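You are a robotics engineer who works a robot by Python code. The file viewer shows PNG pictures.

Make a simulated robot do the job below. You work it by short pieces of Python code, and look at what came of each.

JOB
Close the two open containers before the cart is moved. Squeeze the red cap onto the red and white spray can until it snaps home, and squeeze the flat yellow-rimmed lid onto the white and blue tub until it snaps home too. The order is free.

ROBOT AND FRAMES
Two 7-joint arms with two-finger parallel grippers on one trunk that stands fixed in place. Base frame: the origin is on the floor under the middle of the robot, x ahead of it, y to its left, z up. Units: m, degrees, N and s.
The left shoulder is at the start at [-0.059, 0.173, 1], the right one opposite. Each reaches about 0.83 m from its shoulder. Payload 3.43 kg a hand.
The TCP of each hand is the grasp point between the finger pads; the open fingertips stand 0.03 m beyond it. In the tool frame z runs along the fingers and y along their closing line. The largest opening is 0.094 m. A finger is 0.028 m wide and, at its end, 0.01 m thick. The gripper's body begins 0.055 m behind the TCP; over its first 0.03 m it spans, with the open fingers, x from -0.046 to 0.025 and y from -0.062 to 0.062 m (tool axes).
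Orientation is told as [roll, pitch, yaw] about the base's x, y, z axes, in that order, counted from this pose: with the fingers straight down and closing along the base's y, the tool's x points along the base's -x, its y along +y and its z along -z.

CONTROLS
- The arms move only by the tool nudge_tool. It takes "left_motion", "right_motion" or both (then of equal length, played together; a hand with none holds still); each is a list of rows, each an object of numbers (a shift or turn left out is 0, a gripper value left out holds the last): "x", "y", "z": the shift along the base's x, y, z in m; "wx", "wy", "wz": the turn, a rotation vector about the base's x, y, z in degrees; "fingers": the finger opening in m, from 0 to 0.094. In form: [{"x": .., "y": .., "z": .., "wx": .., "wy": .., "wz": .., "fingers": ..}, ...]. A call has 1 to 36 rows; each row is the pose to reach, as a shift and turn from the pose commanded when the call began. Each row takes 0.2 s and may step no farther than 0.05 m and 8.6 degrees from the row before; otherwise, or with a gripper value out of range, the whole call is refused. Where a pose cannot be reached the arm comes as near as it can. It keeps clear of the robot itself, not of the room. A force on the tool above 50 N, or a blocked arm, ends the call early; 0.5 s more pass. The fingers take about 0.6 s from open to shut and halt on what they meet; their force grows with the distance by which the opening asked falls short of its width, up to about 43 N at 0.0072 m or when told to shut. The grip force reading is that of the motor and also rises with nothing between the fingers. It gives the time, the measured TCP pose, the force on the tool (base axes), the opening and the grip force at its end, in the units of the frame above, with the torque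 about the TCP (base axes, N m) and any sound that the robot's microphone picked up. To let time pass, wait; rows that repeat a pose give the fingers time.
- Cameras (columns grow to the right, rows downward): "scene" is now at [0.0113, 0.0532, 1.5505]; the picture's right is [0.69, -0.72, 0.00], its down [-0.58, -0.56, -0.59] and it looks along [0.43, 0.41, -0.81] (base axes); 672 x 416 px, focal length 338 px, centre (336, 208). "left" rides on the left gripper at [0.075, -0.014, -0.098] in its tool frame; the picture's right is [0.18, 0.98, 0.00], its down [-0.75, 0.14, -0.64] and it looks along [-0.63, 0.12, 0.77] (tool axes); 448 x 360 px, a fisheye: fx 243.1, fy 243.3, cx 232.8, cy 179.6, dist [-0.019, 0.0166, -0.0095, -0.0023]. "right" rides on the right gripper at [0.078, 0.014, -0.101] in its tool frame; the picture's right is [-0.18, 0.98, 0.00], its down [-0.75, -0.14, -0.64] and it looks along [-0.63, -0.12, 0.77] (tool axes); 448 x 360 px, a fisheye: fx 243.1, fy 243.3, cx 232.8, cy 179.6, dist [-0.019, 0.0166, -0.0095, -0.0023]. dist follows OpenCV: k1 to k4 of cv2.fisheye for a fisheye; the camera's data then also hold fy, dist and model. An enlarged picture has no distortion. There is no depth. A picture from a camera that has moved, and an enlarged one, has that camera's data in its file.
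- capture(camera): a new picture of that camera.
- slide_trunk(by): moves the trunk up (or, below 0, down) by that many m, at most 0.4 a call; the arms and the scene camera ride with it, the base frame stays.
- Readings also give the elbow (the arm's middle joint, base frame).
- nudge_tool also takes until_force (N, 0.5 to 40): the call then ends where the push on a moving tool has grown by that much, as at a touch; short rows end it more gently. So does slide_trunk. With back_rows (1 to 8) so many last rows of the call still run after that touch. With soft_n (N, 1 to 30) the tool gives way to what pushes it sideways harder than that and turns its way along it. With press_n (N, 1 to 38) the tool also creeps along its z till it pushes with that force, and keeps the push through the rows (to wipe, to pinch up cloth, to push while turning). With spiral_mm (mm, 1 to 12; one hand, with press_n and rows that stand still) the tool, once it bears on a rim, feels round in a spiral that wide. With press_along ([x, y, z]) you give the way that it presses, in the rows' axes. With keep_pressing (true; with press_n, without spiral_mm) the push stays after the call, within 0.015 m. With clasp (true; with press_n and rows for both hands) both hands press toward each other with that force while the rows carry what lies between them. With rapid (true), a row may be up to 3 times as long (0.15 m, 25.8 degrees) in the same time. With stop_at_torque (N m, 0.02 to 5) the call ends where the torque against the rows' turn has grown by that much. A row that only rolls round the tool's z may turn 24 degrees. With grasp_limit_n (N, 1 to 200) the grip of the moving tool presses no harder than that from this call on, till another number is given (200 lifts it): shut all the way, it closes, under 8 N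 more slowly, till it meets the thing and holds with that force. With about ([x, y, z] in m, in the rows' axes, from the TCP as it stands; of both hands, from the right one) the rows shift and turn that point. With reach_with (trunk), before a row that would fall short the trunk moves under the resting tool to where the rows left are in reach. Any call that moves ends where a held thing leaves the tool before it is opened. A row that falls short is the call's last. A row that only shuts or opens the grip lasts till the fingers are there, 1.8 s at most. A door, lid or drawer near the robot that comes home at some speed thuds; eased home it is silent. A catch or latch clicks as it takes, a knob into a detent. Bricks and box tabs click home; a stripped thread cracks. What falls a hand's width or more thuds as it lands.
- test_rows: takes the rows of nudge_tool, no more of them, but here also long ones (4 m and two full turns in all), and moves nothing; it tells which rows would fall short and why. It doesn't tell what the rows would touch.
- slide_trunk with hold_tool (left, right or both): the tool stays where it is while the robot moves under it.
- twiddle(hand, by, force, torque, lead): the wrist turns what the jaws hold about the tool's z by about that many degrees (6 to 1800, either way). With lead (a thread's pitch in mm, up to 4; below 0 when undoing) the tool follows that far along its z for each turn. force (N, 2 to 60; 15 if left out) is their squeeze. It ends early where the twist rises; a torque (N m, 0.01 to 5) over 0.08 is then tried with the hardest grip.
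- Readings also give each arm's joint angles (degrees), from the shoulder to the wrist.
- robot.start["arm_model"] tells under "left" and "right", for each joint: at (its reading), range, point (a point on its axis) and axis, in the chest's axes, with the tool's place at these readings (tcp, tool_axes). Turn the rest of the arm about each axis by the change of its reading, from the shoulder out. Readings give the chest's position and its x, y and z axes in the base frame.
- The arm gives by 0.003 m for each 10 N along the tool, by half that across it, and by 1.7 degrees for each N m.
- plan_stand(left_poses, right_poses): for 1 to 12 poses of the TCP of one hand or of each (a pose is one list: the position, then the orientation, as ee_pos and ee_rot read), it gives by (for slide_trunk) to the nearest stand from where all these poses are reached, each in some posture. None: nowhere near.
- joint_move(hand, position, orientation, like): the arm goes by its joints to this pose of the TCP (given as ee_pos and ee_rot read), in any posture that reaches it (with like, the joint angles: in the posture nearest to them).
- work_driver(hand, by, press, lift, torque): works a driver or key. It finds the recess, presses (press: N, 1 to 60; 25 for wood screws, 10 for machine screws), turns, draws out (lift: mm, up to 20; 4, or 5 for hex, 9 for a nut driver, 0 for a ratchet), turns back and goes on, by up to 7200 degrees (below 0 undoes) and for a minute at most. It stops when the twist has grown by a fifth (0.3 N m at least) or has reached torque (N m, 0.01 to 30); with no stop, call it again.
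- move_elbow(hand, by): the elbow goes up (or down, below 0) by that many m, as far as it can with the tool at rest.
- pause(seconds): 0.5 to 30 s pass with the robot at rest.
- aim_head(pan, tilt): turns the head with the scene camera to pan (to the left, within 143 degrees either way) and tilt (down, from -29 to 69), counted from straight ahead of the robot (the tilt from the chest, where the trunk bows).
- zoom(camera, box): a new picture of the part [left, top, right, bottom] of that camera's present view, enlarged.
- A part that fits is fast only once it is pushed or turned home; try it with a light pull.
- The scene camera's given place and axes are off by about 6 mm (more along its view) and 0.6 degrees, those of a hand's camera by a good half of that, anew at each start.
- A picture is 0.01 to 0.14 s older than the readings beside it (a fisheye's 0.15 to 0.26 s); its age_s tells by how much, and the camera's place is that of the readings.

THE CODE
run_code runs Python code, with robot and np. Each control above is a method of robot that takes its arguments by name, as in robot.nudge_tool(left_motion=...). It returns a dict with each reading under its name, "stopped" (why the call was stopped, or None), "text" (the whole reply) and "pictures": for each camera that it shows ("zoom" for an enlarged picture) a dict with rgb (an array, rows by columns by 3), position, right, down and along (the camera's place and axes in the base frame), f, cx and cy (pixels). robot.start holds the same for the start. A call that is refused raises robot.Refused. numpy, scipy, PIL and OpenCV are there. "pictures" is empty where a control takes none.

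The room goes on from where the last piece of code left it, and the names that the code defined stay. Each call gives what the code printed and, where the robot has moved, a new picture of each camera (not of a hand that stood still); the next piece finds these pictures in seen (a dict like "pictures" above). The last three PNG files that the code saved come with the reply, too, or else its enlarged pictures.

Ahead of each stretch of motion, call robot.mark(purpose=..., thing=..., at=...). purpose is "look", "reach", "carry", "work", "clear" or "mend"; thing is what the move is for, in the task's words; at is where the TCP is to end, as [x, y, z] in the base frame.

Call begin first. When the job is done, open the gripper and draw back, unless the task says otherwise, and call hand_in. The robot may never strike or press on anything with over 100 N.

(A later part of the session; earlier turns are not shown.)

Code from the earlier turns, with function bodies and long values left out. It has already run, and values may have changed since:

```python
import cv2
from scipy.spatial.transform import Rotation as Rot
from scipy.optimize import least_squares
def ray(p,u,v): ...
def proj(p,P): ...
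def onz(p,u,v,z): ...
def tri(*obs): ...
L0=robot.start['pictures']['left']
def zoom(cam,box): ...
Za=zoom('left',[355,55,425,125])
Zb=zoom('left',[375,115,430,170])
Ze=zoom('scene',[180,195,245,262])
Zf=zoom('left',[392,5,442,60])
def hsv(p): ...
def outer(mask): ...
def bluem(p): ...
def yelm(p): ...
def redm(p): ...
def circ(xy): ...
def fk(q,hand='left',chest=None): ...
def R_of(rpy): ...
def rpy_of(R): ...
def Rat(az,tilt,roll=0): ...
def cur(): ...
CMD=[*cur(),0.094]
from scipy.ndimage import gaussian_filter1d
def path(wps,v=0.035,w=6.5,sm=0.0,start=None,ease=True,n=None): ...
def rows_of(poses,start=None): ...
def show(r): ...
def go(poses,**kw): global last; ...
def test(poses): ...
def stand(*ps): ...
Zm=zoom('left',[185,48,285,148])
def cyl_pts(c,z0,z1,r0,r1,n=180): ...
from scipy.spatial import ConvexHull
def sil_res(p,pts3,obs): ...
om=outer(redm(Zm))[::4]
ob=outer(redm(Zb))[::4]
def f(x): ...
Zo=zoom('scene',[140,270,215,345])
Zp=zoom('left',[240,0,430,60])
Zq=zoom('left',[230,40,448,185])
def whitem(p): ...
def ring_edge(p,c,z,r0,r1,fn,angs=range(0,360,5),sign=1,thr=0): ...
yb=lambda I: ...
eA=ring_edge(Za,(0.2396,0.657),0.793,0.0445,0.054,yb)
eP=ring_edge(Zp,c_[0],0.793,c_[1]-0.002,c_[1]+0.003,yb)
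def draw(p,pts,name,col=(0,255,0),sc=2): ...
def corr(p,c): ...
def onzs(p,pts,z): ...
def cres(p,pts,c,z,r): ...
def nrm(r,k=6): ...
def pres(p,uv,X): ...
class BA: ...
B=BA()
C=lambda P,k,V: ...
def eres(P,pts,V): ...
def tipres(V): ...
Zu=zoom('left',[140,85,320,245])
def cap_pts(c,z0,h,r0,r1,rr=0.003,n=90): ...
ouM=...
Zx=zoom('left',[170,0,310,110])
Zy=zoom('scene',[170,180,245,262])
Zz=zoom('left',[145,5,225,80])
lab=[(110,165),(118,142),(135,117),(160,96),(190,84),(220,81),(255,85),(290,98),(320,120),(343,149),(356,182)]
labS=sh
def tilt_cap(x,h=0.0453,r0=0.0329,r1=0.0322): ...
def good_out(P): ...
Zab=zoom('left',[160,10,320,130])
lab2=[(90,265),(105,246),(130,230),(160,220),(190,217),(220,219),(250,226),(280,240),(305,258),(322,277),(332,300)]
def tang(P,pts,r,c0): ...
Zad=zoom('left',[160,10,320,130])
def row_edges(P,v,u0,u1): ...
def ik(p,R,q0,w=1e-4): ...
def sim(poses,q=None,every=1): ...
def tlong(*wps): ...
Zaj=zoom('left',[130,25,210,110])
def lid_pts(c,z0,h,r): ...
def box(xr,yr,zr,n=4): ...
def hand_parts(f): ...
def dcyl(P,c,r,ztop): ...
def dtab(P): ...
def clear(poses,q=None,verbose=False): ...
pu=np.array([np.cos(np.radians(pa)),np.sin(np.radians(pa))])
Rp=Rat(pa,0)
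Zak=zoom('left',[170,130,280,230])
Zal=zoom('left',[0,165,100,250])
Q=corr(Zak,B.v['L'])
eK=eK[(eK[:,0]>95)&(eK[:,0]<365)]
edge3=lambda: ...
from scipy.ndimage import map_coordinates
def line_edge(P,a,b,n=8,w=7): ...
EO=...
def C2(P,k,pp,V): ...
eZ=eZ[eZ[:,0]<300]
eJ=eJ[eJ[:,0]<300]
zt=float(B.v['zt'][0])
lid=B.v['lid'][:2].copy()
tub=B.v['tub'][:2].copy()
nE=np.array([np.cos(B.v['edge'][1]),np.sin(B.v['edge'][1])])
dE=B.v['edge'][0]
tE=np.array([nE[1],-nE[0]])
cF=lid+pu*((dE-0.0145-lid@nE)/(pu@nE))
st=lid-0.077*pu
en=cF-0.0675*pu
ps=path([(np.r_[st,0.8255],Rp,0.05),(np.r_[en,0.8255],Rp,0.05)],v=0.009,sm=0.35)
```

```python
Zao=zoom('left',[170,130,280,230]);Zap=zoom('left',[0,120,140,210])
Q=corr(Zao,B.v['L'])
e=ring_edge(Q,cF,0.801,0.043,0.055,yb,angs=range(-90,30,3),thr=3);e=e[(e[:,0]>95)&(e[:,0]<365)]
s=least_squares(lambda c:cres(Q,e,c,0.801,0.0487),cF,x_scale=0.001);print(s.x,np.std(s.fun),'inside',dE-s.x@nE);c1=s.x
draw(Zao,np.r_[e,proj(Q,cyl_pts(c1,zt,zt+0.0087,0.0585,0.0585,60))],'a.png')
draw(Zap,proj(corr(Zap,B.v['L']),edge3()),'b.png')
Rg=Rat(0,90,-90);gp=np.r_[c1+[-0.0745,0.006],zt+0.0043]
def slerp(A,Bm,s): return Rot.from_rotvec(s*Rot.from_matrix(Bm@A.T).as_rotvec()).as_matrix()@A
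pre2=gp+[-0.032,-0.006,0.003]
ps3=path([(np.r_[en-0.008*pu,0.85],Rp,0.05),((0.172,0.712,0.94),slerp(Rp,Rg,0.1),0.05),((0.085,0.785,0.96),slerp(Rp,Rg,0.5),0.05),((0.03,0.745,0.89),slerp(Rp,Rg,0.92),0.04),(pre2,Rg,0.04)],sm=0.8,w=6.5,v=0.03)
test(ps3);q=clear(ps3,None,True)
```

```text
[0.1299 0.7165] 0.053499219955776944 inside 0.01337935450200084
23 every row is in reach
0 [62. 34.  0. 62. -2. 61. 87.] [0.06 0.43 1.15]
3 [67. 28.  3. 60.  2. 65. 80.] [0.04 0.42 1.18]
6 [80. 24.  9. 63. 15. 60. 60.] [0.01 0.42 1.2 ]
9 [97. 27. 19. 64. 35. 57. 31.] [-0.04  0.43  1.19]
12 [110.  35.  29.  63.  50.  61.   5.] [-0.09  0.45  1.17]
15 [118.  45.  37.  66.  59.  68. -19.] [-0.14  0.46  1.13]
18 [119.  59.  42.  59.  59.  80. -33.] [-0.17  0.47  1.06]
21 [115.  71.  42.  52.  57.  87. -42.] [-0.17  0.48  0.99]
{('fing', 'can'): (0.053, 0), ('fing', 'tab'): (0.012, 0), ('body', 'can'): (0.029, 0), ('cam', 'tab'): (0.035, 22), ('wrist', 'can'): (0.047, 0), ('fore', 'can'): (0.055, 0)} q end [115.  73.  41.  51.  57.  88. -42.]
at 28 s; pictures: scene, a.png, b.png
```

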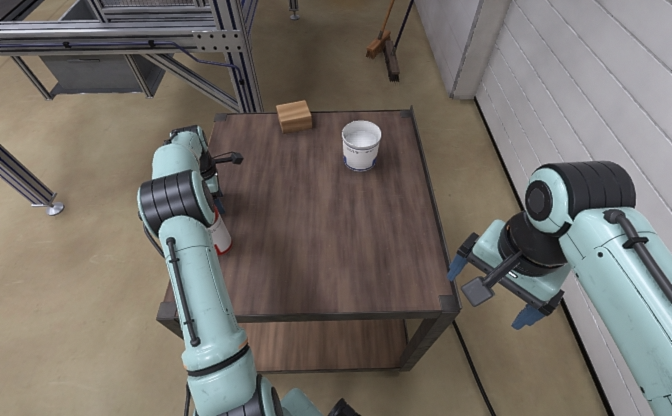

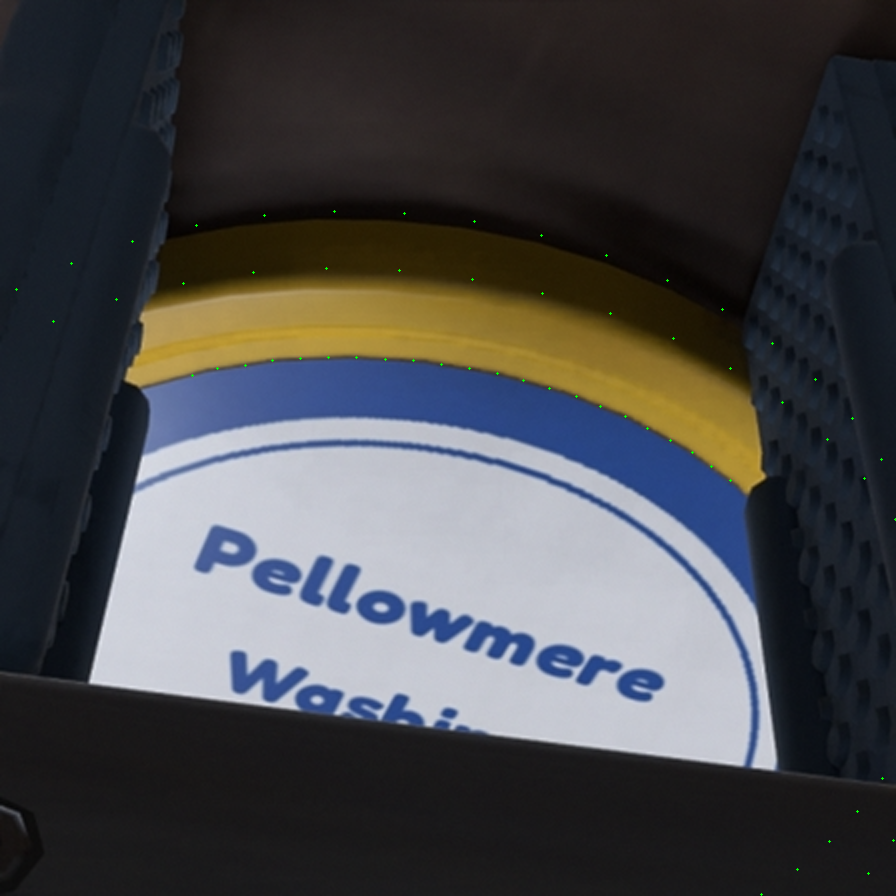

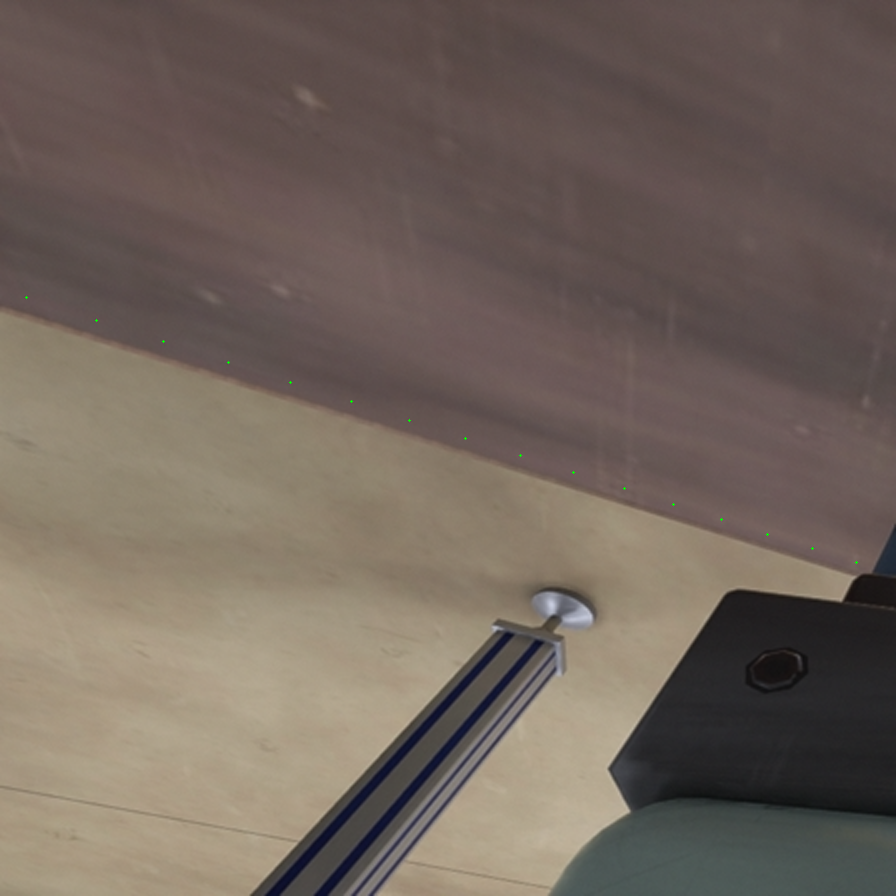

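```python
print([(round((p[:2]-en)@pu,4),round(p[2],4)) for p,R,f in ps3[:4]])
dl=[round(float(dcyl(p+hand_parts(f)['fing']@R.T,c1,0.0595,zt+0.009).min()),3) for p,R,f in ps3];print(dl)
assert (ps3[0][0][:2]-en)@pu<0.0003 and min(dl[1:])>0.008
robot.mark(purpose='reach',thing='yellow-rimmed lid',at=gp.tolist())
r=go(ps3)
T10=cur();Zaq=zoom('left',[150,40,320,200]);Zar=zoom('scene',[120,150,240,262])
```

```text
[(np.float64(-0.001), np.float64(0.8346)), (np.float64(-0.0011), np.float64(0.8537)), (np.float64(0.0056), np.float64(0.8805)), (np.float64(0.0164), np.float64(0.9065))]
[0.003, 0.021, 0.047, 0.071, 0.091, 0.1, 0.103, 0.103, 0.105, 0.106, 0.108, 0.108, 0.102, 0.094, 0.085, 0.077, 0.07, 0.062, 0.048, 0.027, 0.016, 0.017, 0.017]
stopped None; time_s 32.7; left_ee_pos [0.0244, 0.7172, 0.8006]; left_ee_rot [-90.4, 0.3, 90.2]; left_ft_force [-0.4, -0.8, -0.7]; left_torque [0.03, 0.0, 0.0]; left_finger_gap 0.0411; left_grasp_force 0.0; left_joint angles [114.6, 72.9, 41.1, 50.8, 57.3, 87.7, -42.4]; left_elbow [-0.1724, 0.4772, 0.9784]; left joints allow a turn about the tool's z of [140.0, -210.0]; trunk travel left (down, up) [-0.277, 0.058]; chest position [-0.0894, 0.0001, 1.0032]; head pan, tilt [43.9, 53.8];
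at 33 s; pictures: scene, left, 103_zoom.png, 104_zoom.png
```

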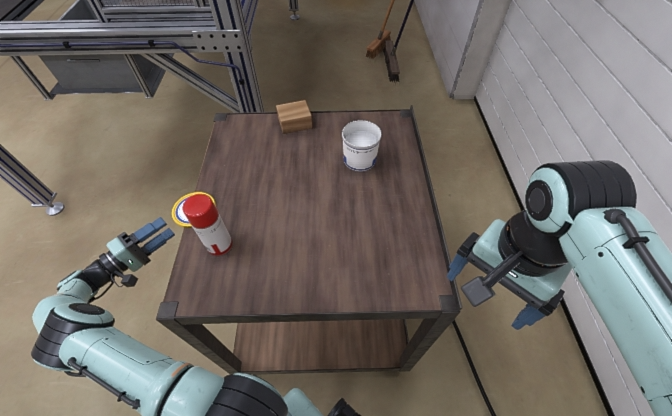

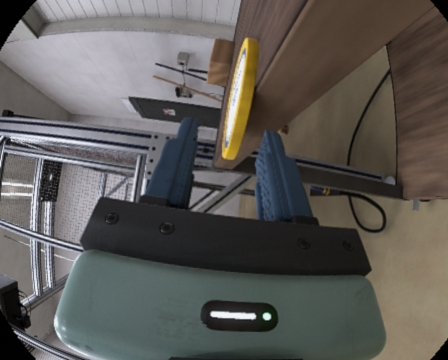

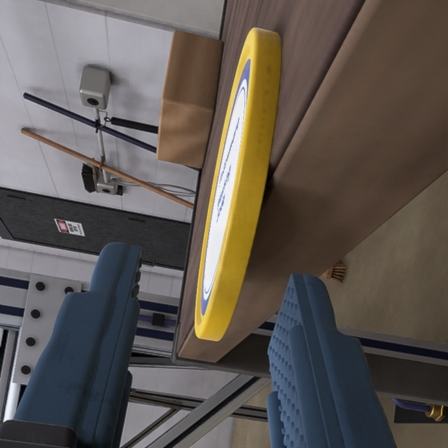

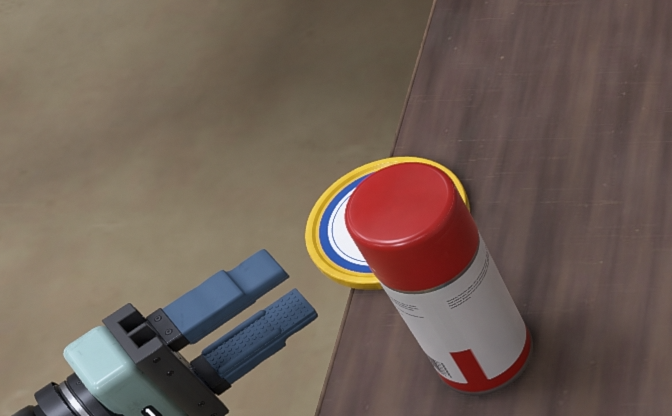

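```python
def lidm(x,h=0.0087,r=0.0582):
    P=cap_pts((0,0),0,h,r,r,0.001,120);return Rot.from_rotvec([x[3],x[4],0]).apply(P)+x[:3]
def yel_out(P):
    m=cv2.morphologyEx(yelm(P).astype(np.uint8),cv2.MORPH_CLOSE,np.ones((3,3),np.uint8));return outer(m)
o=yel_out(Zaq)[::4];Q=corr(Zaq,B.v['L'])
s=least_squares(lambda x:sil_res(Q,lidm(x,x[5]),o),[*c1,zt,0,0,0.0087],loss='soft_l1',f_scale=0.2,x_scale=0.001);print(s.x,np.degrees(s.x[3:5]),np.std(s.fun))
s=least_squares(lambda x:sil_res(Q,lidm([*x[:3],0,0],x[3]),o),[*c1,zt,0.0087],loss='soft_l1',f_scale=0.2,x_scale=0.001);print(s.x,np.std(s.fun));lx=s.x
draw(Zaq,np.r_[proj(Q,cyl_pts(lx[:2],lx[2],lx[2]+lx[3],0.0582,0.0582,60)),proj(Q,edge3())],'a.png')
QS=corr(Zar,B.v['S'])
e=ring_edge(QS,c1,0.801,0.044,0.054,yb,angs=range(90,200,5),thr=3)
print(least_squares(lambda c:cres(QS,e,c,0.801,0.0487),c1,x_scale=0.001,loss='soft_l1',f_scale=0.3).x)
X=T10[0]+np.array([[a,b,0.03] for a in(-.014,.014) for b in(-.0205,.0205)])@T10[1].T
draw(Zar,np.r_[proj(QS,X),proj(QS,edge3()),proj(QS,cyl_pts(c1,zt,zt+.0087,.0582,.0582,60))],'b.png')
```

```text
[ 0.131   0.7148  0.7909  0.0108 -0.0184  0.0071] [ 0.6199 -1.053 ] 3.027368750085138
[0.1322 0.7153 0.7896 0.0092] 3.021233788152143
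[0.1316 0.7165]
at 33 s; pictures: a.png, b.png
```

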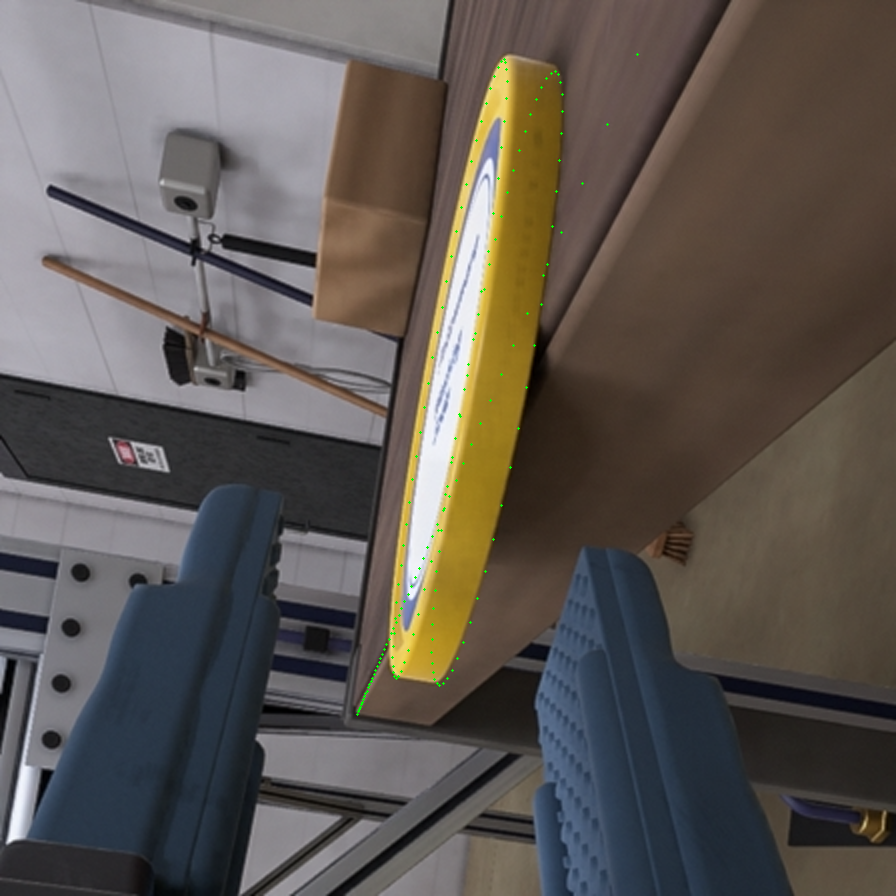

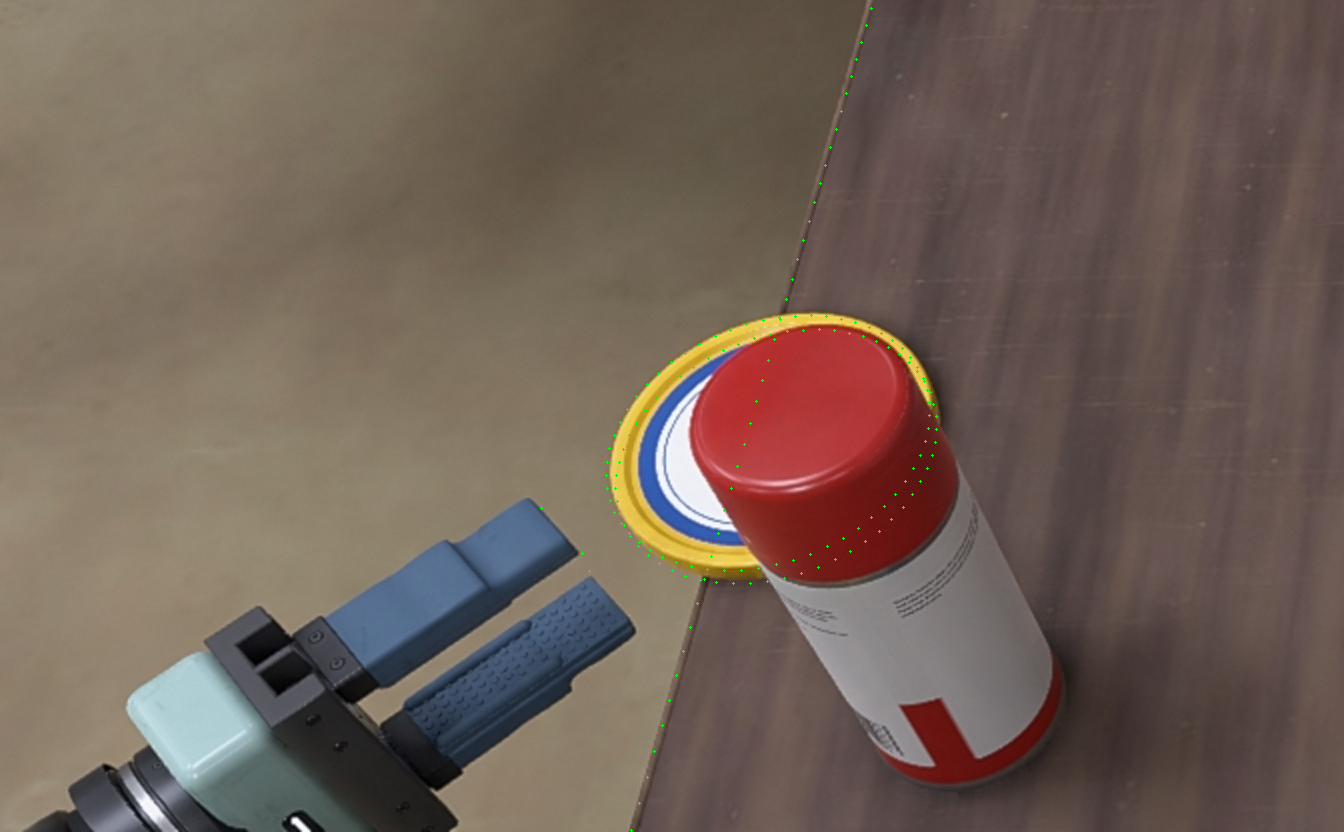

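```python
gp=np.array([0.0570,0.7225,0.7948])
robot.mark(purpose='reach',thing='yellow-rimmed lid',at=gp.tolist())
ps=path([(gp,Rg,0.028)],v=0.012);clear(ps[-1:])
r=go(ps)
T11=cur();Zas=zoom('left',[150,30,320,200])
Q=corr(Zas,B.v['L'])
def hull_out(P):
    m=yelm(P).astype(np.uint8);n,lb,stt,_=cv2.connectedComponentsWithStats(m);k=1+stt[1:,4].argmax()
    o=outer(lb==k);E=ConvexHull(o).equations;return o[(o@E[:,:2].T+E[:,2]).max(1)>-1.5]
o=hull_out(Zas)[::4]
s=least_squares(lambda x:sil_res(Q,lidm([*x[:3],0,0],x[3]),o),[*c1,zt,0.0087],loss='soft_l1',f_scale=0.2,x_scale=0.001);print(s.x,np.std(s.fun))
Zat=zoom('scene',[140,175,230,245])
```

```text
{('fing', 'tab'): (0.011, 0), ('cam', 'tab'): (0.016, 0)} q end [111.  73.  41.  50.  58.  85. -42.]
stopped None; time_s 34.0; left_ee_pos [0.0582, 0.7214, 0.7941]; left_ee_rot [-90.4, 0.3, 90.1]; left_ft_force [-0.5, 0.0, 0.1]; left_torque [0.01, 0.01, 0.02]; left_finger_gap 0.0293; left_grasp_force 0.0; left_joint angles [111.2, 73.3, 41.6, 49.7, 57.9, 84.9, -42.2]; left_elbow [-0.1574, 0.4805, 0.9715]; left joints allow a turn about the tool's z of [140.0, -210.0]; trunk travel left (down, up) [-0.277, 0.058]; chest position [-0.0893, 0.0001, 1.0032]; head pan, tilt [43.9, 53.8]; 
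[0.1359 0.7175 0.7935 0.0095] 0.32432823777816727
at 34 s; pictures: scene, left, 107_zoom.png, 108_zoom.png
```

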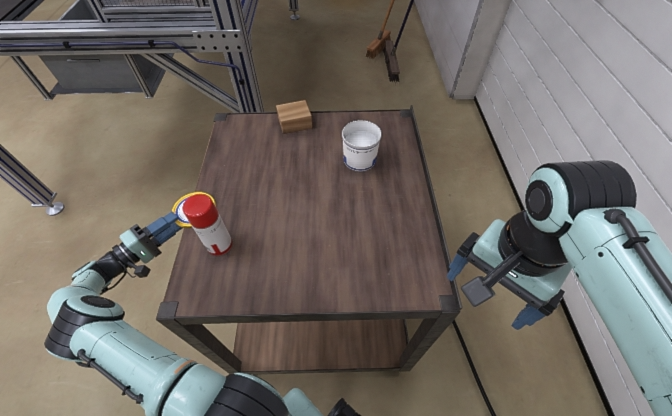

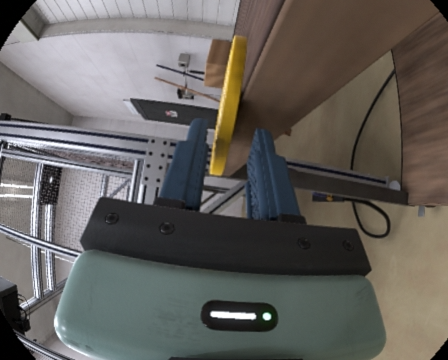

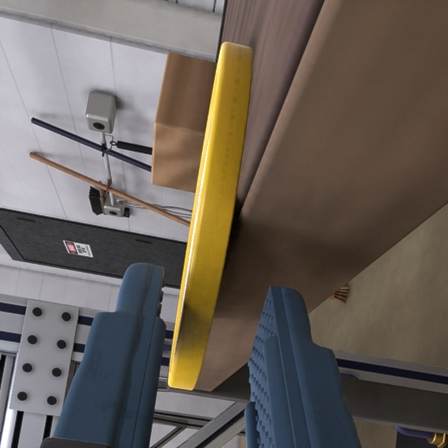

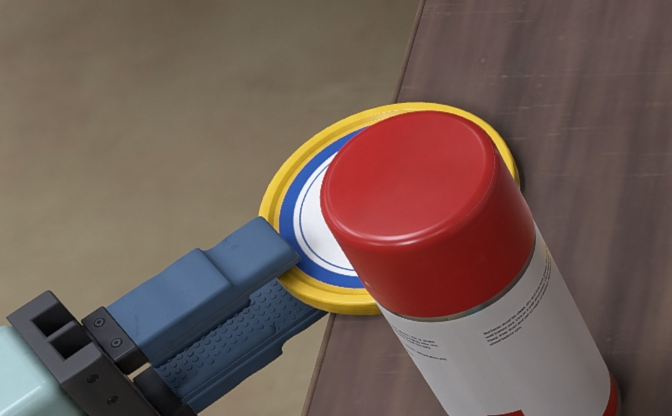

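```python
QS=corr(Zat,B.v['S'])
e=ring_edge(QS,c1,0.801,0.044,0.054,yb,angs=range(90,150,5),thr=3)
o2=hull_out(Zat)[::4]
s2=least_squares(lambda x:sil_res(QS,lidm([*x[:2],zt,0,0]),o2),[*c1],loss='cauchy',f_scale=0.3,x_scale=0.001);print('lid scene',s2.x)
for z in (0.805,0.807,0.809): print(onz(QS,299,256,z))
print('pred',T11[0]+T11[1]@[0.014,-0.0147,0.03])
Zau=zoom('left',[150,30,320,200]);print(Zau['position'],Zas['position'],Zaq['position'],Zau['right'],Zaq['right'])
Q=corr(Zau,B.v['L']);o=hull_out(Zau)[::4]
for r_ in (0.0578,0.0585):
    s=least_squares(lambda x:sil_res(Q,lidm([*x[:3],0,0],x[3],r_),o),[*c1,zt,0.0087],loss='soft_l1',f_scale=0.2,x_scale=0.001);print(s.x,np.std(s.fun),T11[1].T@(s.x[:3]+[0,0,s.x[3]/2]-T11[0]))
X=T11[0]+np.array([[a,b,0.03] for a in(-.014,.014) for b in(-.0147,.0147)])@T11[1].T
draw(Zau,np.r_[proj(Q,X),proj(Q,cyl_pts(s.x[:2],s.x[2],s.x[2]+s.x[3],0.0585,0.0585,60))],'a.png')
```

```text
lid scene [0.1318 0.7172]
[0.0862 0.7149 0.805 ]
[0.086  0.7131 0.807 ]
[0.0858 0.7113 0.809 ]
pred [0.0881 0.7075 0.8091]
[-0.0427  0.6459  0.8075] [-0.0427  0.6459  0.8075] [-0.0744  0.6412  0.8146] [ 0.0067 -0.1896 -0.9818] [ 0.0075 -0.1882 -0.9821]
[0.1347 0.7169 0.7936 0.0094] 0.3305364836676249 [ 0.0047 -0.0037  0.0765]
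[0.137  0.7178 0.7935 0.0095] 0.33462998872498073 [ 0.0038 -0.0036  0.0788]
at 34 s; pictures: a.png
```

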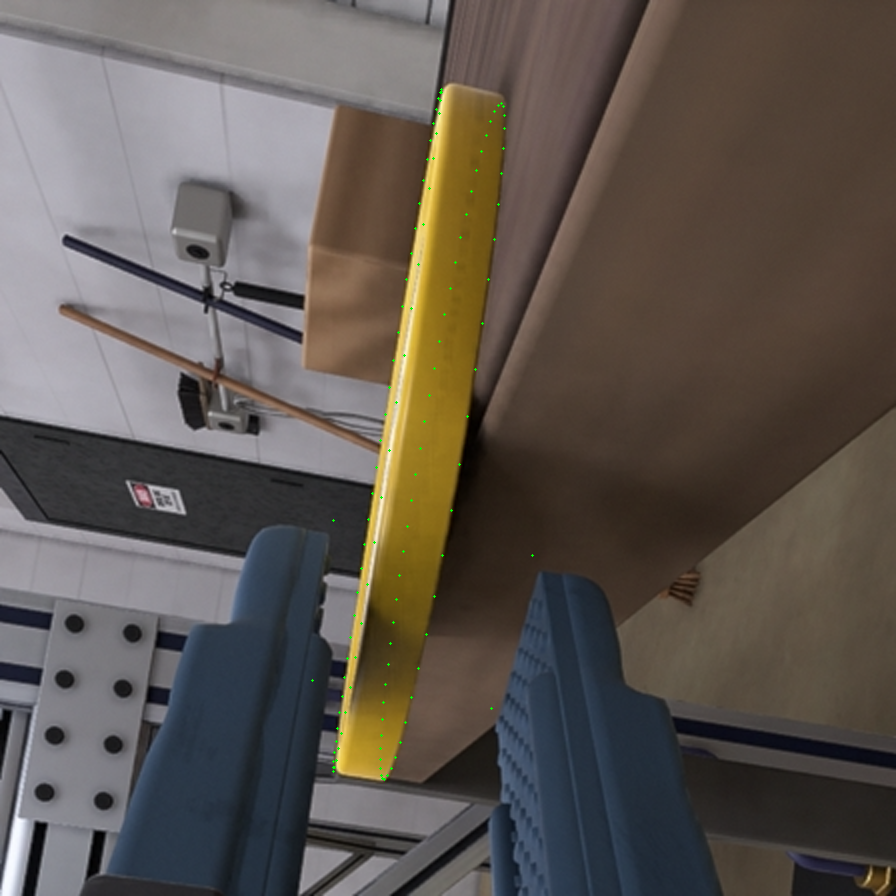

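```python
gp2=CMD[0]+[0.0025,0.001,0.0038]
r=go([(CMD[0]*0.4+gp2*0.6,Rg,0.028),(gp2,Rg,0.028),(gp2,Rg,0.0)],grasp_limit_n=22)
T12=cur();Zav=zoom('left',[150,30,320,200]);Zaw=zoom('scene',[140,175,230,245])
```

```text
stopped None; time_s 35.8; left_ee_pos [0.0602, 0.7236, 0.7987]; left_ee_rot [-90.5, 0.2, 90.1]; left_ft_force [0.1, 0.3, -0.1]; left_torque [0.01, -0.08, -0.01]; left_finger_gap 0.0087; left_grasp_force 19.4; left_joint angles [111.1, 72.7, 41.8, 50.1, 58.2, 84.5, -42.0]; left_elbow [-0.1581, 0.4851, 0.9782]; left joints allow a turn about the tool's z of [140.0, -210.0]; trunk travel left (down, up) [-0.277, 0.058]; chest position [-0.0894, -0.0001, 1.0032]; head pan, tilt [43.9, 53.8];
at 36 s; pictures: scene, left, 112_zoom.png, 113_zoom.png
```

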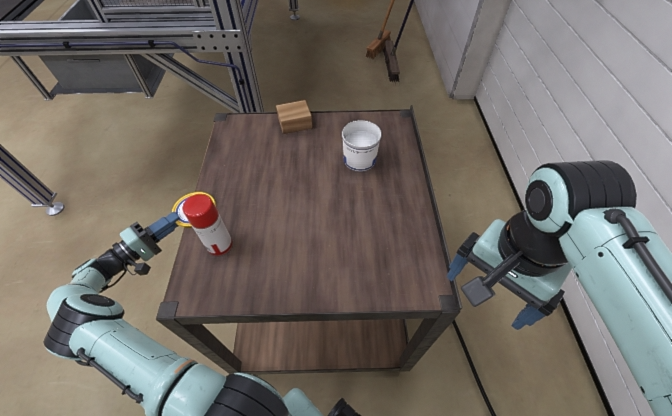

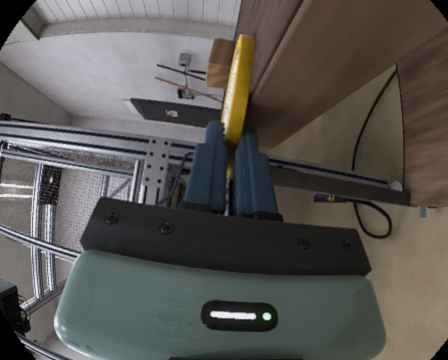

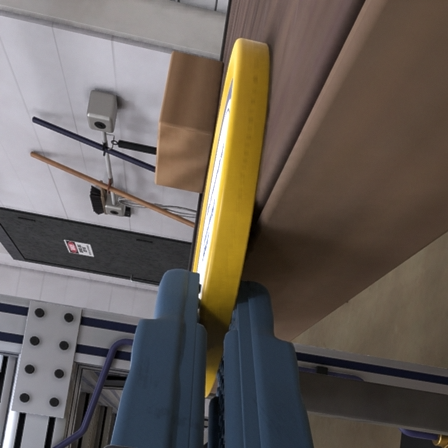

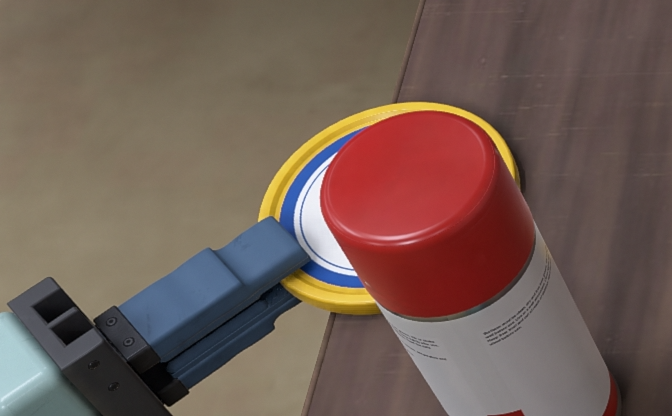

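```python
hov=np.array([0.503,0.519,0.927])
robot.mark(purpose='carry',thing='yellow-rimmed lid',at=[0.506,0.519,0.903])
r=go(path([(CMD[0]+[0.004,0,0.028],Rg,None)],v=0.02))
T13=cur();Zax=zoom('left',[150,30,320,200])
ps4=path([((0.085,0.725,0.98),Rg,None),((0.15,0.70,1.075),Rg,None),((0.39,0.575,1.075),Rg,None),((0.495,0.523,1.0),Rg,None),(hov,Rg,None)],v=0.03,sm=1.2)
test(ps4);q=clear(ps4,None,True)
```

```text
stopped None; time_s 37.1; left_ee_pos [0.0639, 0.7233, 0.8267]; left_ee_rot [-90.4, 0.3, 90.2]; left_ft_force [0.1, 0.4, 0.1]; left_torque [0.0, 0.04, -0.03]; left_finger_gap 0.0083; left_grasp_force 30.4; left_joint angles [113.2, 68.3, 42.7, 55.5, 59.2, 83.1, -42.1]; left_elbow [-0.1607, 0.4821, 1.0014]; left joints allow a turn about the tool's z of [170.0, -210.0]; trunk travel left (down, up) [-0.277, 0.058]; chest position [-0.0894, -0.0, 1.0032]; head pan, tilt [43.9, 53.8]; 
28 every row is in reach
0 [114.  67.  43.  57.  59.  83. -42.] [-0.16  0.48  1.01]
3 [118.  56.  46.  65.  63.  81. -39.] [-0.16  0.47  1.07]
6 [122.  46.  49.  70.  67.  80. -34.] [-0.15  0.46  1.13]
9 [124.  35.  54.  77.  72.  76. -31.] [-0.12  0.43  1.18]
12 [122.  28.  58.  86.  79.  68. -36.] [-0.09  0.42  1.21]
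15 [116.  25.  61.  92.  86.  58. -42.] [-0.06  0.41  1.22]
18 [106.  25.  64.  94.  93.  47. -49.] [-0.04  0.42  1.21]
21 [ 92.  32.  62.  93. 101.  37. -63.] [-0.01  0.44  1.18]
24 [ 80.  42.  58.  89. 108.  33. -78.] [0.03 0.46 1.12]
27 [ 76.  50.  55.  86. 109.  35. -84.] [0.05 0.47 1.08]
{('fing', 'tab'): (0.032, 0), ('fing', 'tub'): (0.021, 27), ('body', 'can'): (0.041, 14), ('body', 'tab'): (0.053, 1), ('cam', 'tab'): (0.033, 0), ('wrist', 'can'): (0.033, 19), ('fore', 'can'): (0.014, 27)} q end [ 76.  50.  55.  86. 109.  35. -84.]
at 37 s; pictures: scene, left, 116_zoom.png
```

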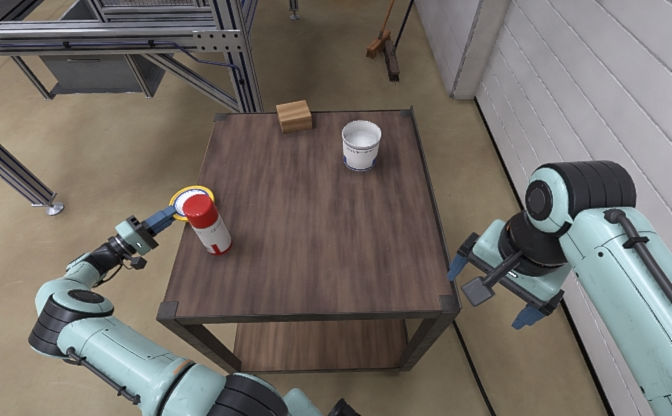

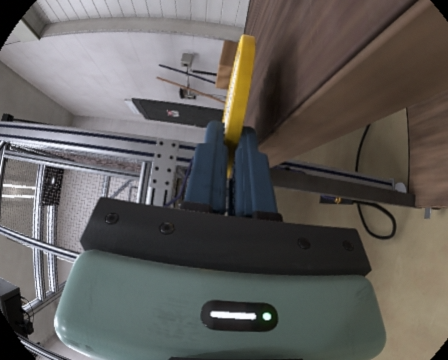

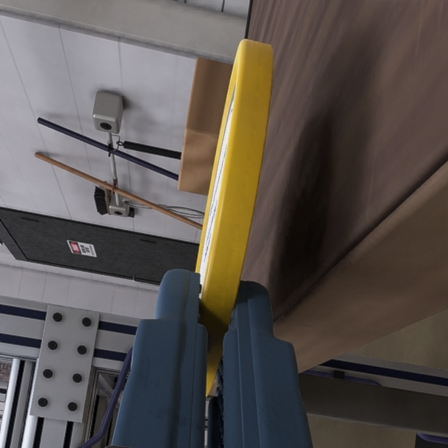

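```python
def toolcam(P):
    # picture with its camera given in the tool frame (nominal mount + fitted error)
    q=dict(P);q['position']=np.array([0.075,-0.014,-0.098])
    A=R_of(robot.start['left_ee_rot']).T@np.stack([L0['right'],L0['down'],L0['along']],1)
    q['right'],q['down'],q['along']=A.T;return corr(q,B.v['L'])
def lid_tool(x,h=0.0092,r=0.0580):
    P=cap_pts((0,0),-h/2,h,r,r,0.001,120);P=np.c_[P[:,0],-P[:,2],P[:,1]]
    return Rot.from_rotvec([x[3],0,x[4]]).apply(P)+x[:3]
def fit_held(P):
    o=hull_out(P);o=o[(o[:,1]<265)|(o[:,1]>390)][::2]
    s=least_squares(lambda x:np.r_[sil_res(toolcam(P),lid_tool(x),o),(x[0]-0.006)/0.002],[0.006,0,0.073,0,0],loss='soft_l1',f_scale=0.2,x_scale=0.001)
    print(s.x[:3],np.degrees(s.x[3:]),np.std(s.fun));return s.x
fit_held(Zav);hx=fit_held(Zax)
Rt=Rat(40,90,-90);lt=np.array([0.0055,0,0.0735])
ur=(Rt@lt)[:2];ur/=np.linalg.norm(ur);print(ur)
hov=np.r_[tub-0.019*ur-(Rt@lt)[:2],0.929];print(hov)
ps4=path([((0.085,0.725,0.99),Rg,None),((0.15,0.69,1.09),Rat(5,90,-90),None),((0.39,0.545,1.08),Rat(30,90,-90),None),(hov+[-0.012,0.002,0.07],Rt,None),(hov,Rt,None)],v=0.03,sm=1.2)
test(ps4);q=clear(ps4,None,True);clear(path([(hov+[-0.02,-0.015,-0.035],Rt,0.04)],start=ps4[-1]),q)
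```

```text
[0.0058 0.0034 0.0762] [-2.0478 -2.3426] 0.2125384180546772
[0.0066 0.0009 0.0748] [-0.8727  0.3634] 0.2314143101854892
[0.8119 0.5838]
[0.5186 0.4586 0.929 ]
29 left hand would fall short: row 21, 22, 23, 24, 25, 26, 27, 28, 29 (row 21: joint 5 at its end (1 is at the shoulder); short by 0.023 m and 2.0 degrees; another posture of the arm reaches the last pose; with reach_with the robot looks for a place from which the rows are in reach)
0 [114.  67.  43.  57.  59.  83. -42.] [-0.16  0.48  1.01]
3 [118.  56.  46.  65.  63.  81. -38.] [-0.16  0.47  1.08]
6 [123.  45.  50.  72.  68.  79. -34.] [-0.15  0.45  1.14]
9 [129.  31.  55.  84.  78.  73. -35.] [-0.12  0.42  1.2 ]
12 [129.  16.  57. 100.  97.  67. -44.] [-0.07  0.38  1.25]
15 [125.   6.  62. 112. 121.  58. -58.] [-0.02  0.34  1.28]
18 [111.   5.  67. 117. 151.  48. -84.] [-0.    0.33  1.28]
short 20 0.0012435992359000052 [-33.  41. -95. 116. 164.  60. -44.]
short 21 0.012431861114474071 [ -31.   63. -107.  114.  164.   59.  -18.]
short 22 0.015448424040487185 [ -15.  103. -134.  112.  164.   58.   34.]
short 23 0.008877900044957416 [  -6.  115. -147.  110.  164.   53.   52.]
short 24 0.002644600088396404 [  -6.  118. -147.  108.  164.   48.   54.]
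short 25 0.0018408857212175672 [ -11.  118. -141.  105.  164.   41.   51.]
short 26 0.0053279536860066 [ -14.  118. -137.  102.  164.   36.   48.]
short 27 0.009195662921609839 [ -15.  118. -134.  100.  164.   32.   47.]
short 28 0.01114925025241697 [ -16.  118. -132.   99.  164.   31.   47.]
{('fing', 'tab'): (0.032, 0), ('fing', 'tub'): (0.023, 28), ('body', 'can'): (0.05, 14), ('body', 'tab'): (0.053, 1), ('cam', 'tab'): (0.033, 0), ('wrist', 'can'): (0.052, 15), ('fore', 'tab'): (0.023, 28), ('elb', 'tab'): (-0.019, 24)} q end [ -16.  118. -132.   99.  164.   31.   47.]
short 0 0.013287249009159334 [ -17.  118. -131.  100.  164.   30.   46.]
short 1 0.017833523647712964 [ -19.  118. -128.  101.  164.   30.   44.]
short 2 0.02239081956096637 [ -22.  118. -125.  103.  164.   29.   42.]
short 3 0.02454184135903264 [ -23.  118. -123.  103.  164.   28.   42.]
{('fing', 'tub'): (0.017, 0), ('body', 'tab'): (0.033, 3), ('wrist', 'tab'): (0.036, 3), ('fore', 'tab'): (0.023, 3), ('elb', 'tab'): (-0.008, 0)} q end [ -23.  118. -123.  103.  164.   28.   42.]
at 37 s; pictures: scene
```

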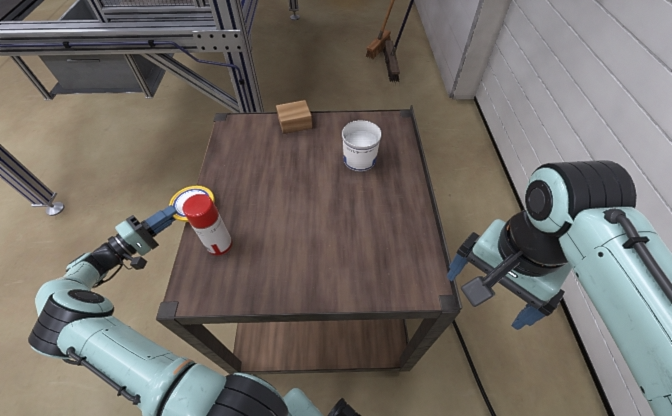

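```python
def carry(az):
    Rt=Rat(az,90,-90);ur=(Rt@lt)[:2];ur/=np.linalg.norm(ur)
    hov=np.r_[tub-0.019*ur-(Rt@lt)[:2],0.929]
    return Rt,ur,hov,path([((0.085,0.725,0.99),Rg,None),((0.16,0.70,1.09),Rat(0,90,-90),None),((0.42,0.555,1.085),Rat(az*0.55,90,-90),None),(hov+[-0.008,0.004,0.07],Rat(az-2,90,-90),None),(hov,Rt,None)],v=0.03,sm=1.2)
for az in (14,18,22):
    Rt,ur,hov,ps4=carry(az);print('az',az,hov)
    test(ps4);q=clear(ps4,None,az==18);clear(path([(hov+[-0.02,-0.008,-0.035],Rt,0.04)],start=ps4[-1]),q)
```

```text
az 14 [0.5025 0.497  0.929 ]
29 every row is in reach
{('fing', 'tab'): (0.032, 0), ('fing', 'tub'): (0.023, 28), ('body', 'can'): (0.053, 14), ('body', 'tab'): (0.053, 1), ('cam', 'tab'): (0.033, 0), ('wrist', 'can'): (0.053, 19)} q end [  68.   42.   47.   99.  148.   47. -112.]
{('fing', 'tub'): (0.016, 0), ('body', 'tab'): (0.033, 3), ('wrist', 'tab'): (0.036, 3), ('fore', 'can'): (0.046, 3), ('fore', 'tab'): (0.046, 3)} q end [  70.   45.   46.  102.  146.   52. -113.]
az 18 [0.5039 0.4907 0.929 ]
29 every row is in reach
0 [114.  67.  43.  57.  59.  83. -42.] [-0.16  0.48  1.01]
3 [118.  56.  46.  65.  63.  81. -39.] [-0.16  0.47  1.07]
6 [122.  46.  49.  70.  67.  80. -33.] [-0.15  0.46  1.13]
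9 [123.  35.  53.  76.  72.  76. -30.] [-0.12  0.43  1.18]
12 [124.  27.  58.  86.  81.  68. -35.] [-0.09  0.41  1.22]
15 [120.  21.  63.  96.  93.  57. -44.] [-0.06  0.39  1.24]
18 [111.  19.  66. 101. 108.  45. -57.] [-0.03  0.39  1.24]
21 [ 94.  22.  62. 102. 130.  38. -80.] [-0.    0.4   1.22]
24 [  75.   29.   52.  103.  151.   42. -106.] [0.04 0.42 1.18]
27 [  66.   40.   47.  101.  156.   50. -116.] [0.08 0.44 1.13]
{('fing', 'tab'): (0.032, 0), ('fing', 'tub'): (0.023, 28), ('body', 'can'): (0.053, 14), ('body', 'tab'): (0.053, 1), ('cam', 'tab'): (0.033, 0), ('wrist', 'can'): (0.054, 18)} q end [  66.   42.   46.  101.  156.   51. -117.]
{('fing', 'tub'): (0.017, 0), ('body', 'tab'): (0.033, 3), ('wrist', 'tab'): (0.036, 3), ('fore', 'can'): (0.059, 3), ('fore', 'tab'): (0.046, 3)} q end [  67.   45.   45.  104.  153.   56. -118.]
az 22 [0.5056 0.4845 0.929 ]
29 every row is in reach
{('fing', 'tab'): (0.032, 0), ('fing', 'tub'): (0.023, 28), ('body', 'can'): (0.053, 14), ('body', 'tab'): (0.053, 1), ('cam', 'tab'): (0.033, 0), ('wrist', 'can'): (0.054, 18)} q end [  63.   41.   45.  102.  163.   55. -122.]
{('fing', 'tub'): (0.017, 0), ('body', 'tab'): (0.033, 3), ('wrist', 'tab'): (0.036, 3), ('fore', 'tab'): (0.046, 3)} q end [  64.   45.   44.  105.  160.   60. -122.]
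at 37 s; pictures: scene
```

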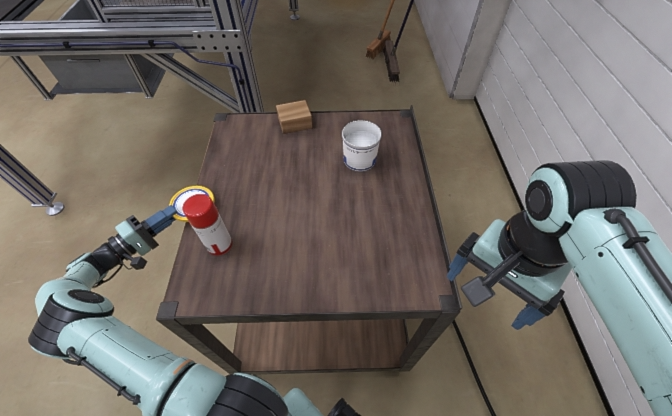

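```python
Rt,ur,hov,ps4=carry(17)
robot.mark(purpose='carry',thing='yellow-rimmed lid',at=[float(hov[0]),float(hov[1]),0.903])
r=go(ps4)
T14=cur();Zay=zoom('left',[150,30,320,200]);Zaz=zoom('left',[210,20,420,200]);Zba=zoom('scene',[322,105,395,180])
```

```text
stopped None; time_s 43.5; left_ee_pos [0.5047, 0.493, 0.929]; left_ee_rot [-90.2, 0.2, 106.9]; left_ft_force [-0.3, 0.8, -0.6]; left_torque [0.0, 0.02, 0.03]; left_finger_gap 0.0082; left_grasp_force 30.4; left_joint angles [62.7, 39.7, 40.5, 99.7, 153.9, 51.2, -111.4]; left_elbow [0.0866, 0.4297, 1.1308]; left joints allow a turn about the tool's z of [100.0, -340.0]; trunk travel left (down, up) [-0.277, 0.058]; chest position [-0.0894, -0.0, 1.0031]; head pan, tilt [43.9, 53.8];
at 43 s; pictures: scene, left, 126_zoom.png, 127_zoom.png, 128_zoom.png
```

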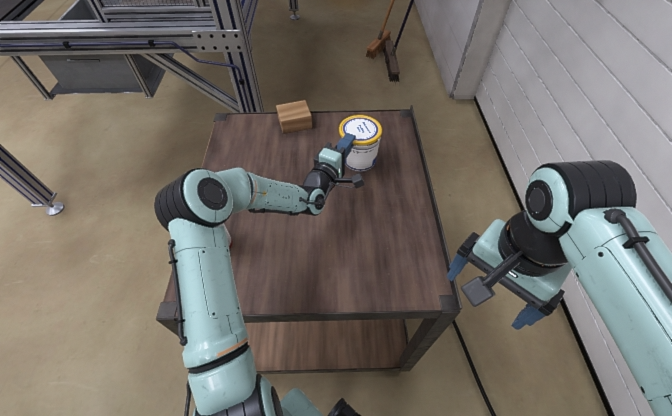

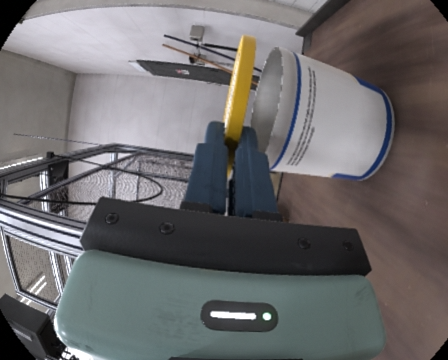

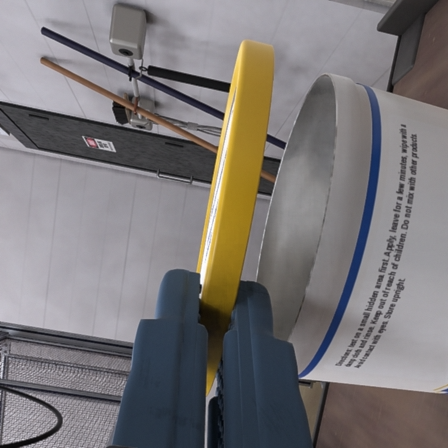

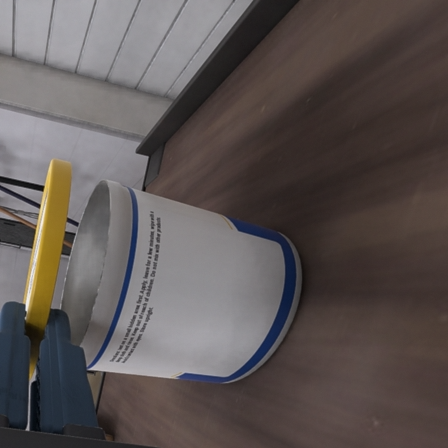

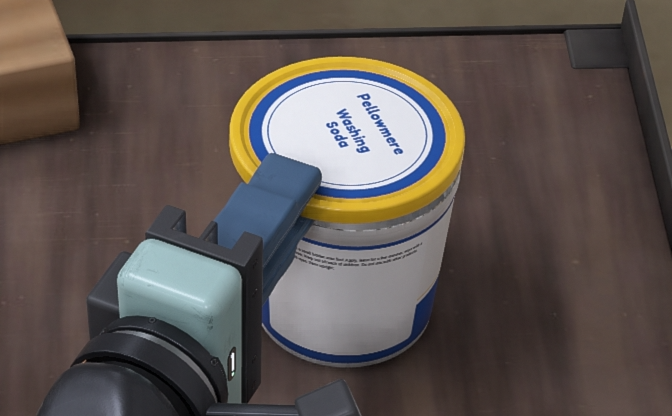

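```python
hx=fit_held(Zay)
Q=corr(Zay,B.v['L'])
rimL=[(323,73),(331,80),(336,110),(335,150),(329,200),(319,245),(305,295),(290,340),(311,88),(298,118),(284,152),(272,192),(262,240),(257,275)]
def circ3(c,z,r,n=720):
    a=np.linspace(0,2*np.pi,n,endpoint=False);return np.c_[c[0]+r*np.cos(a),c[1]+r*np.sin(a),np.full(n,z)]
for r_ in (0.0545,0.0553,0.056):
    s=least_squares(lambda x:sil_res(Q,circ3(x[:2],x[2],r_,200),np.array(rimL,float)),[*tub,0.8975],x_scale=0.001);print(r_,s.x,np.std(s.fun))
# blue band, upper edge
m=bluem(Zay);bb=[]
for v in range(92,372,8):
    u=np.where(m[v,305:395])[0]
    if len(u): bb.append((305+u.mean(),v))
bb=np.array(bb)
def dres(P,pts3,obs):
    uv=proj(P,pts3);d=obs[:,None]-uv[None];i=np.linalg.norm(d,axis=2).argmin(1);t=uv[(i+1)%len(uv)]-uv[i-1];t/=np.linalg.norm(t,axis=1)[:,None]
    e=obs-uv[i];return (e[:,0]*t[:,1]-e[:,1]*t[:,0])*((pts3[i]-P['position'])@P['along'])/P['f']*1000
side=np.array([(400,96),(445,110),(320,381),(380,387),(430,392)],float)
Q2=corr(Zaz,B.v['L']);bs=np.array([(285,237),(298,255),(303,280),(298,310),(280,345),(255,370),(230,382)],float)
def F(x):
    c=x[:2]
    return np.r_[sil_res(Q,circ3(c,x[2],0.0553,200),np.array(rimL,float)),sil_res(Q,cyl_pts(c,x[3],x[2]-0.012,x[4],x[5]),side),0.5*sil_res(Q2,circ3(c,x[3],x[4],200),bs),0.5*dres(Q,circ3(c,x[6],x[5]),bb)]
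s=least_squares(F,[*tub,0.8975,zt,0.05,0.055,0.885],x_scale=0.001,loss='soft_l1',f_scale=0.4);print(s.x,np.std(s.fun));tx=s.x
draw(Zay,np.r_[proj(Q,circ3(tx[:2],tx[2],0.0553,90)),bb,proj(toolcam(Zay),lid_tool(hx)[:240:2])],'a.png')
def tool_from_cam(P):
    A=R_of(robot.start['left_ee_rot']).T@np.stack([L0['right'],L0['down'],L0['along']],1)
    R=np.stack([P['right'],P['down'],P['along']],1)@A.T;return P['position']-R@[0.075,-0.014,-0.098],R
pc_,Rc_=tool_from_cam(Zay);print('tcp',pc_,'cmd',CMD[0],'lid',pc_+Rc_@hx[:3],'tub rim in tool',Rc_.T@(tx[:3]-pc_))
QS=corr(Zba,B.v['S']);e=ring_edge(QS,(pc_+Rc_@hx[:3])[:2],0.931,0.044,0.055,yb,angs=range(-110,150,6),thr=3)
for z in (0.929,0.931,0.933): print(z,circ(onzs(QS,e,z)[:,:2]))
print(onz(QS,272,152,0.943),onz(QS,321,169,0.943))
```

```text
[0.0048 0.0015 0.078 ] [-1.1471  0.5131] 0.29981306557849585
0.0545 [0.5878 0.5101 0.9025] 0.335958448623091
0.0553 [0.5902 0.512  0.9019] 0.3408899493941481
0.056 [0.5923 0.5137 0.9014] 0.345205012318668
[0.5913 0.5124 0.9016 0.793  0.0488 0.0548 0.8892] 0.19146547195365515
tcp [0.5034 0.49   0.9297] cmd [0.5035 0.4923 0.929 ] lid [0.5794 0.5078 0.9283] tub rim in tool [0.0037 0.0281 0.0906]
0.929 (array([0.5774, 0.5054]), np.float64(0.04859445665192848), np.float64(0.000246120590076875))
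0.931 (array([0.5756, 0.504 ]), np.float64(0.048438800223608636), np.float64(0.00024533222336537927))
0.933 (array([0.5738, 0.5025]), np.float64(0.048283143795292735), np.float64(0.00024454385665389464))
[0.5294 0.5118 0.943 ] [0.5367 0.4867 0.943 ]
at 43 s; pictures: a.png
```

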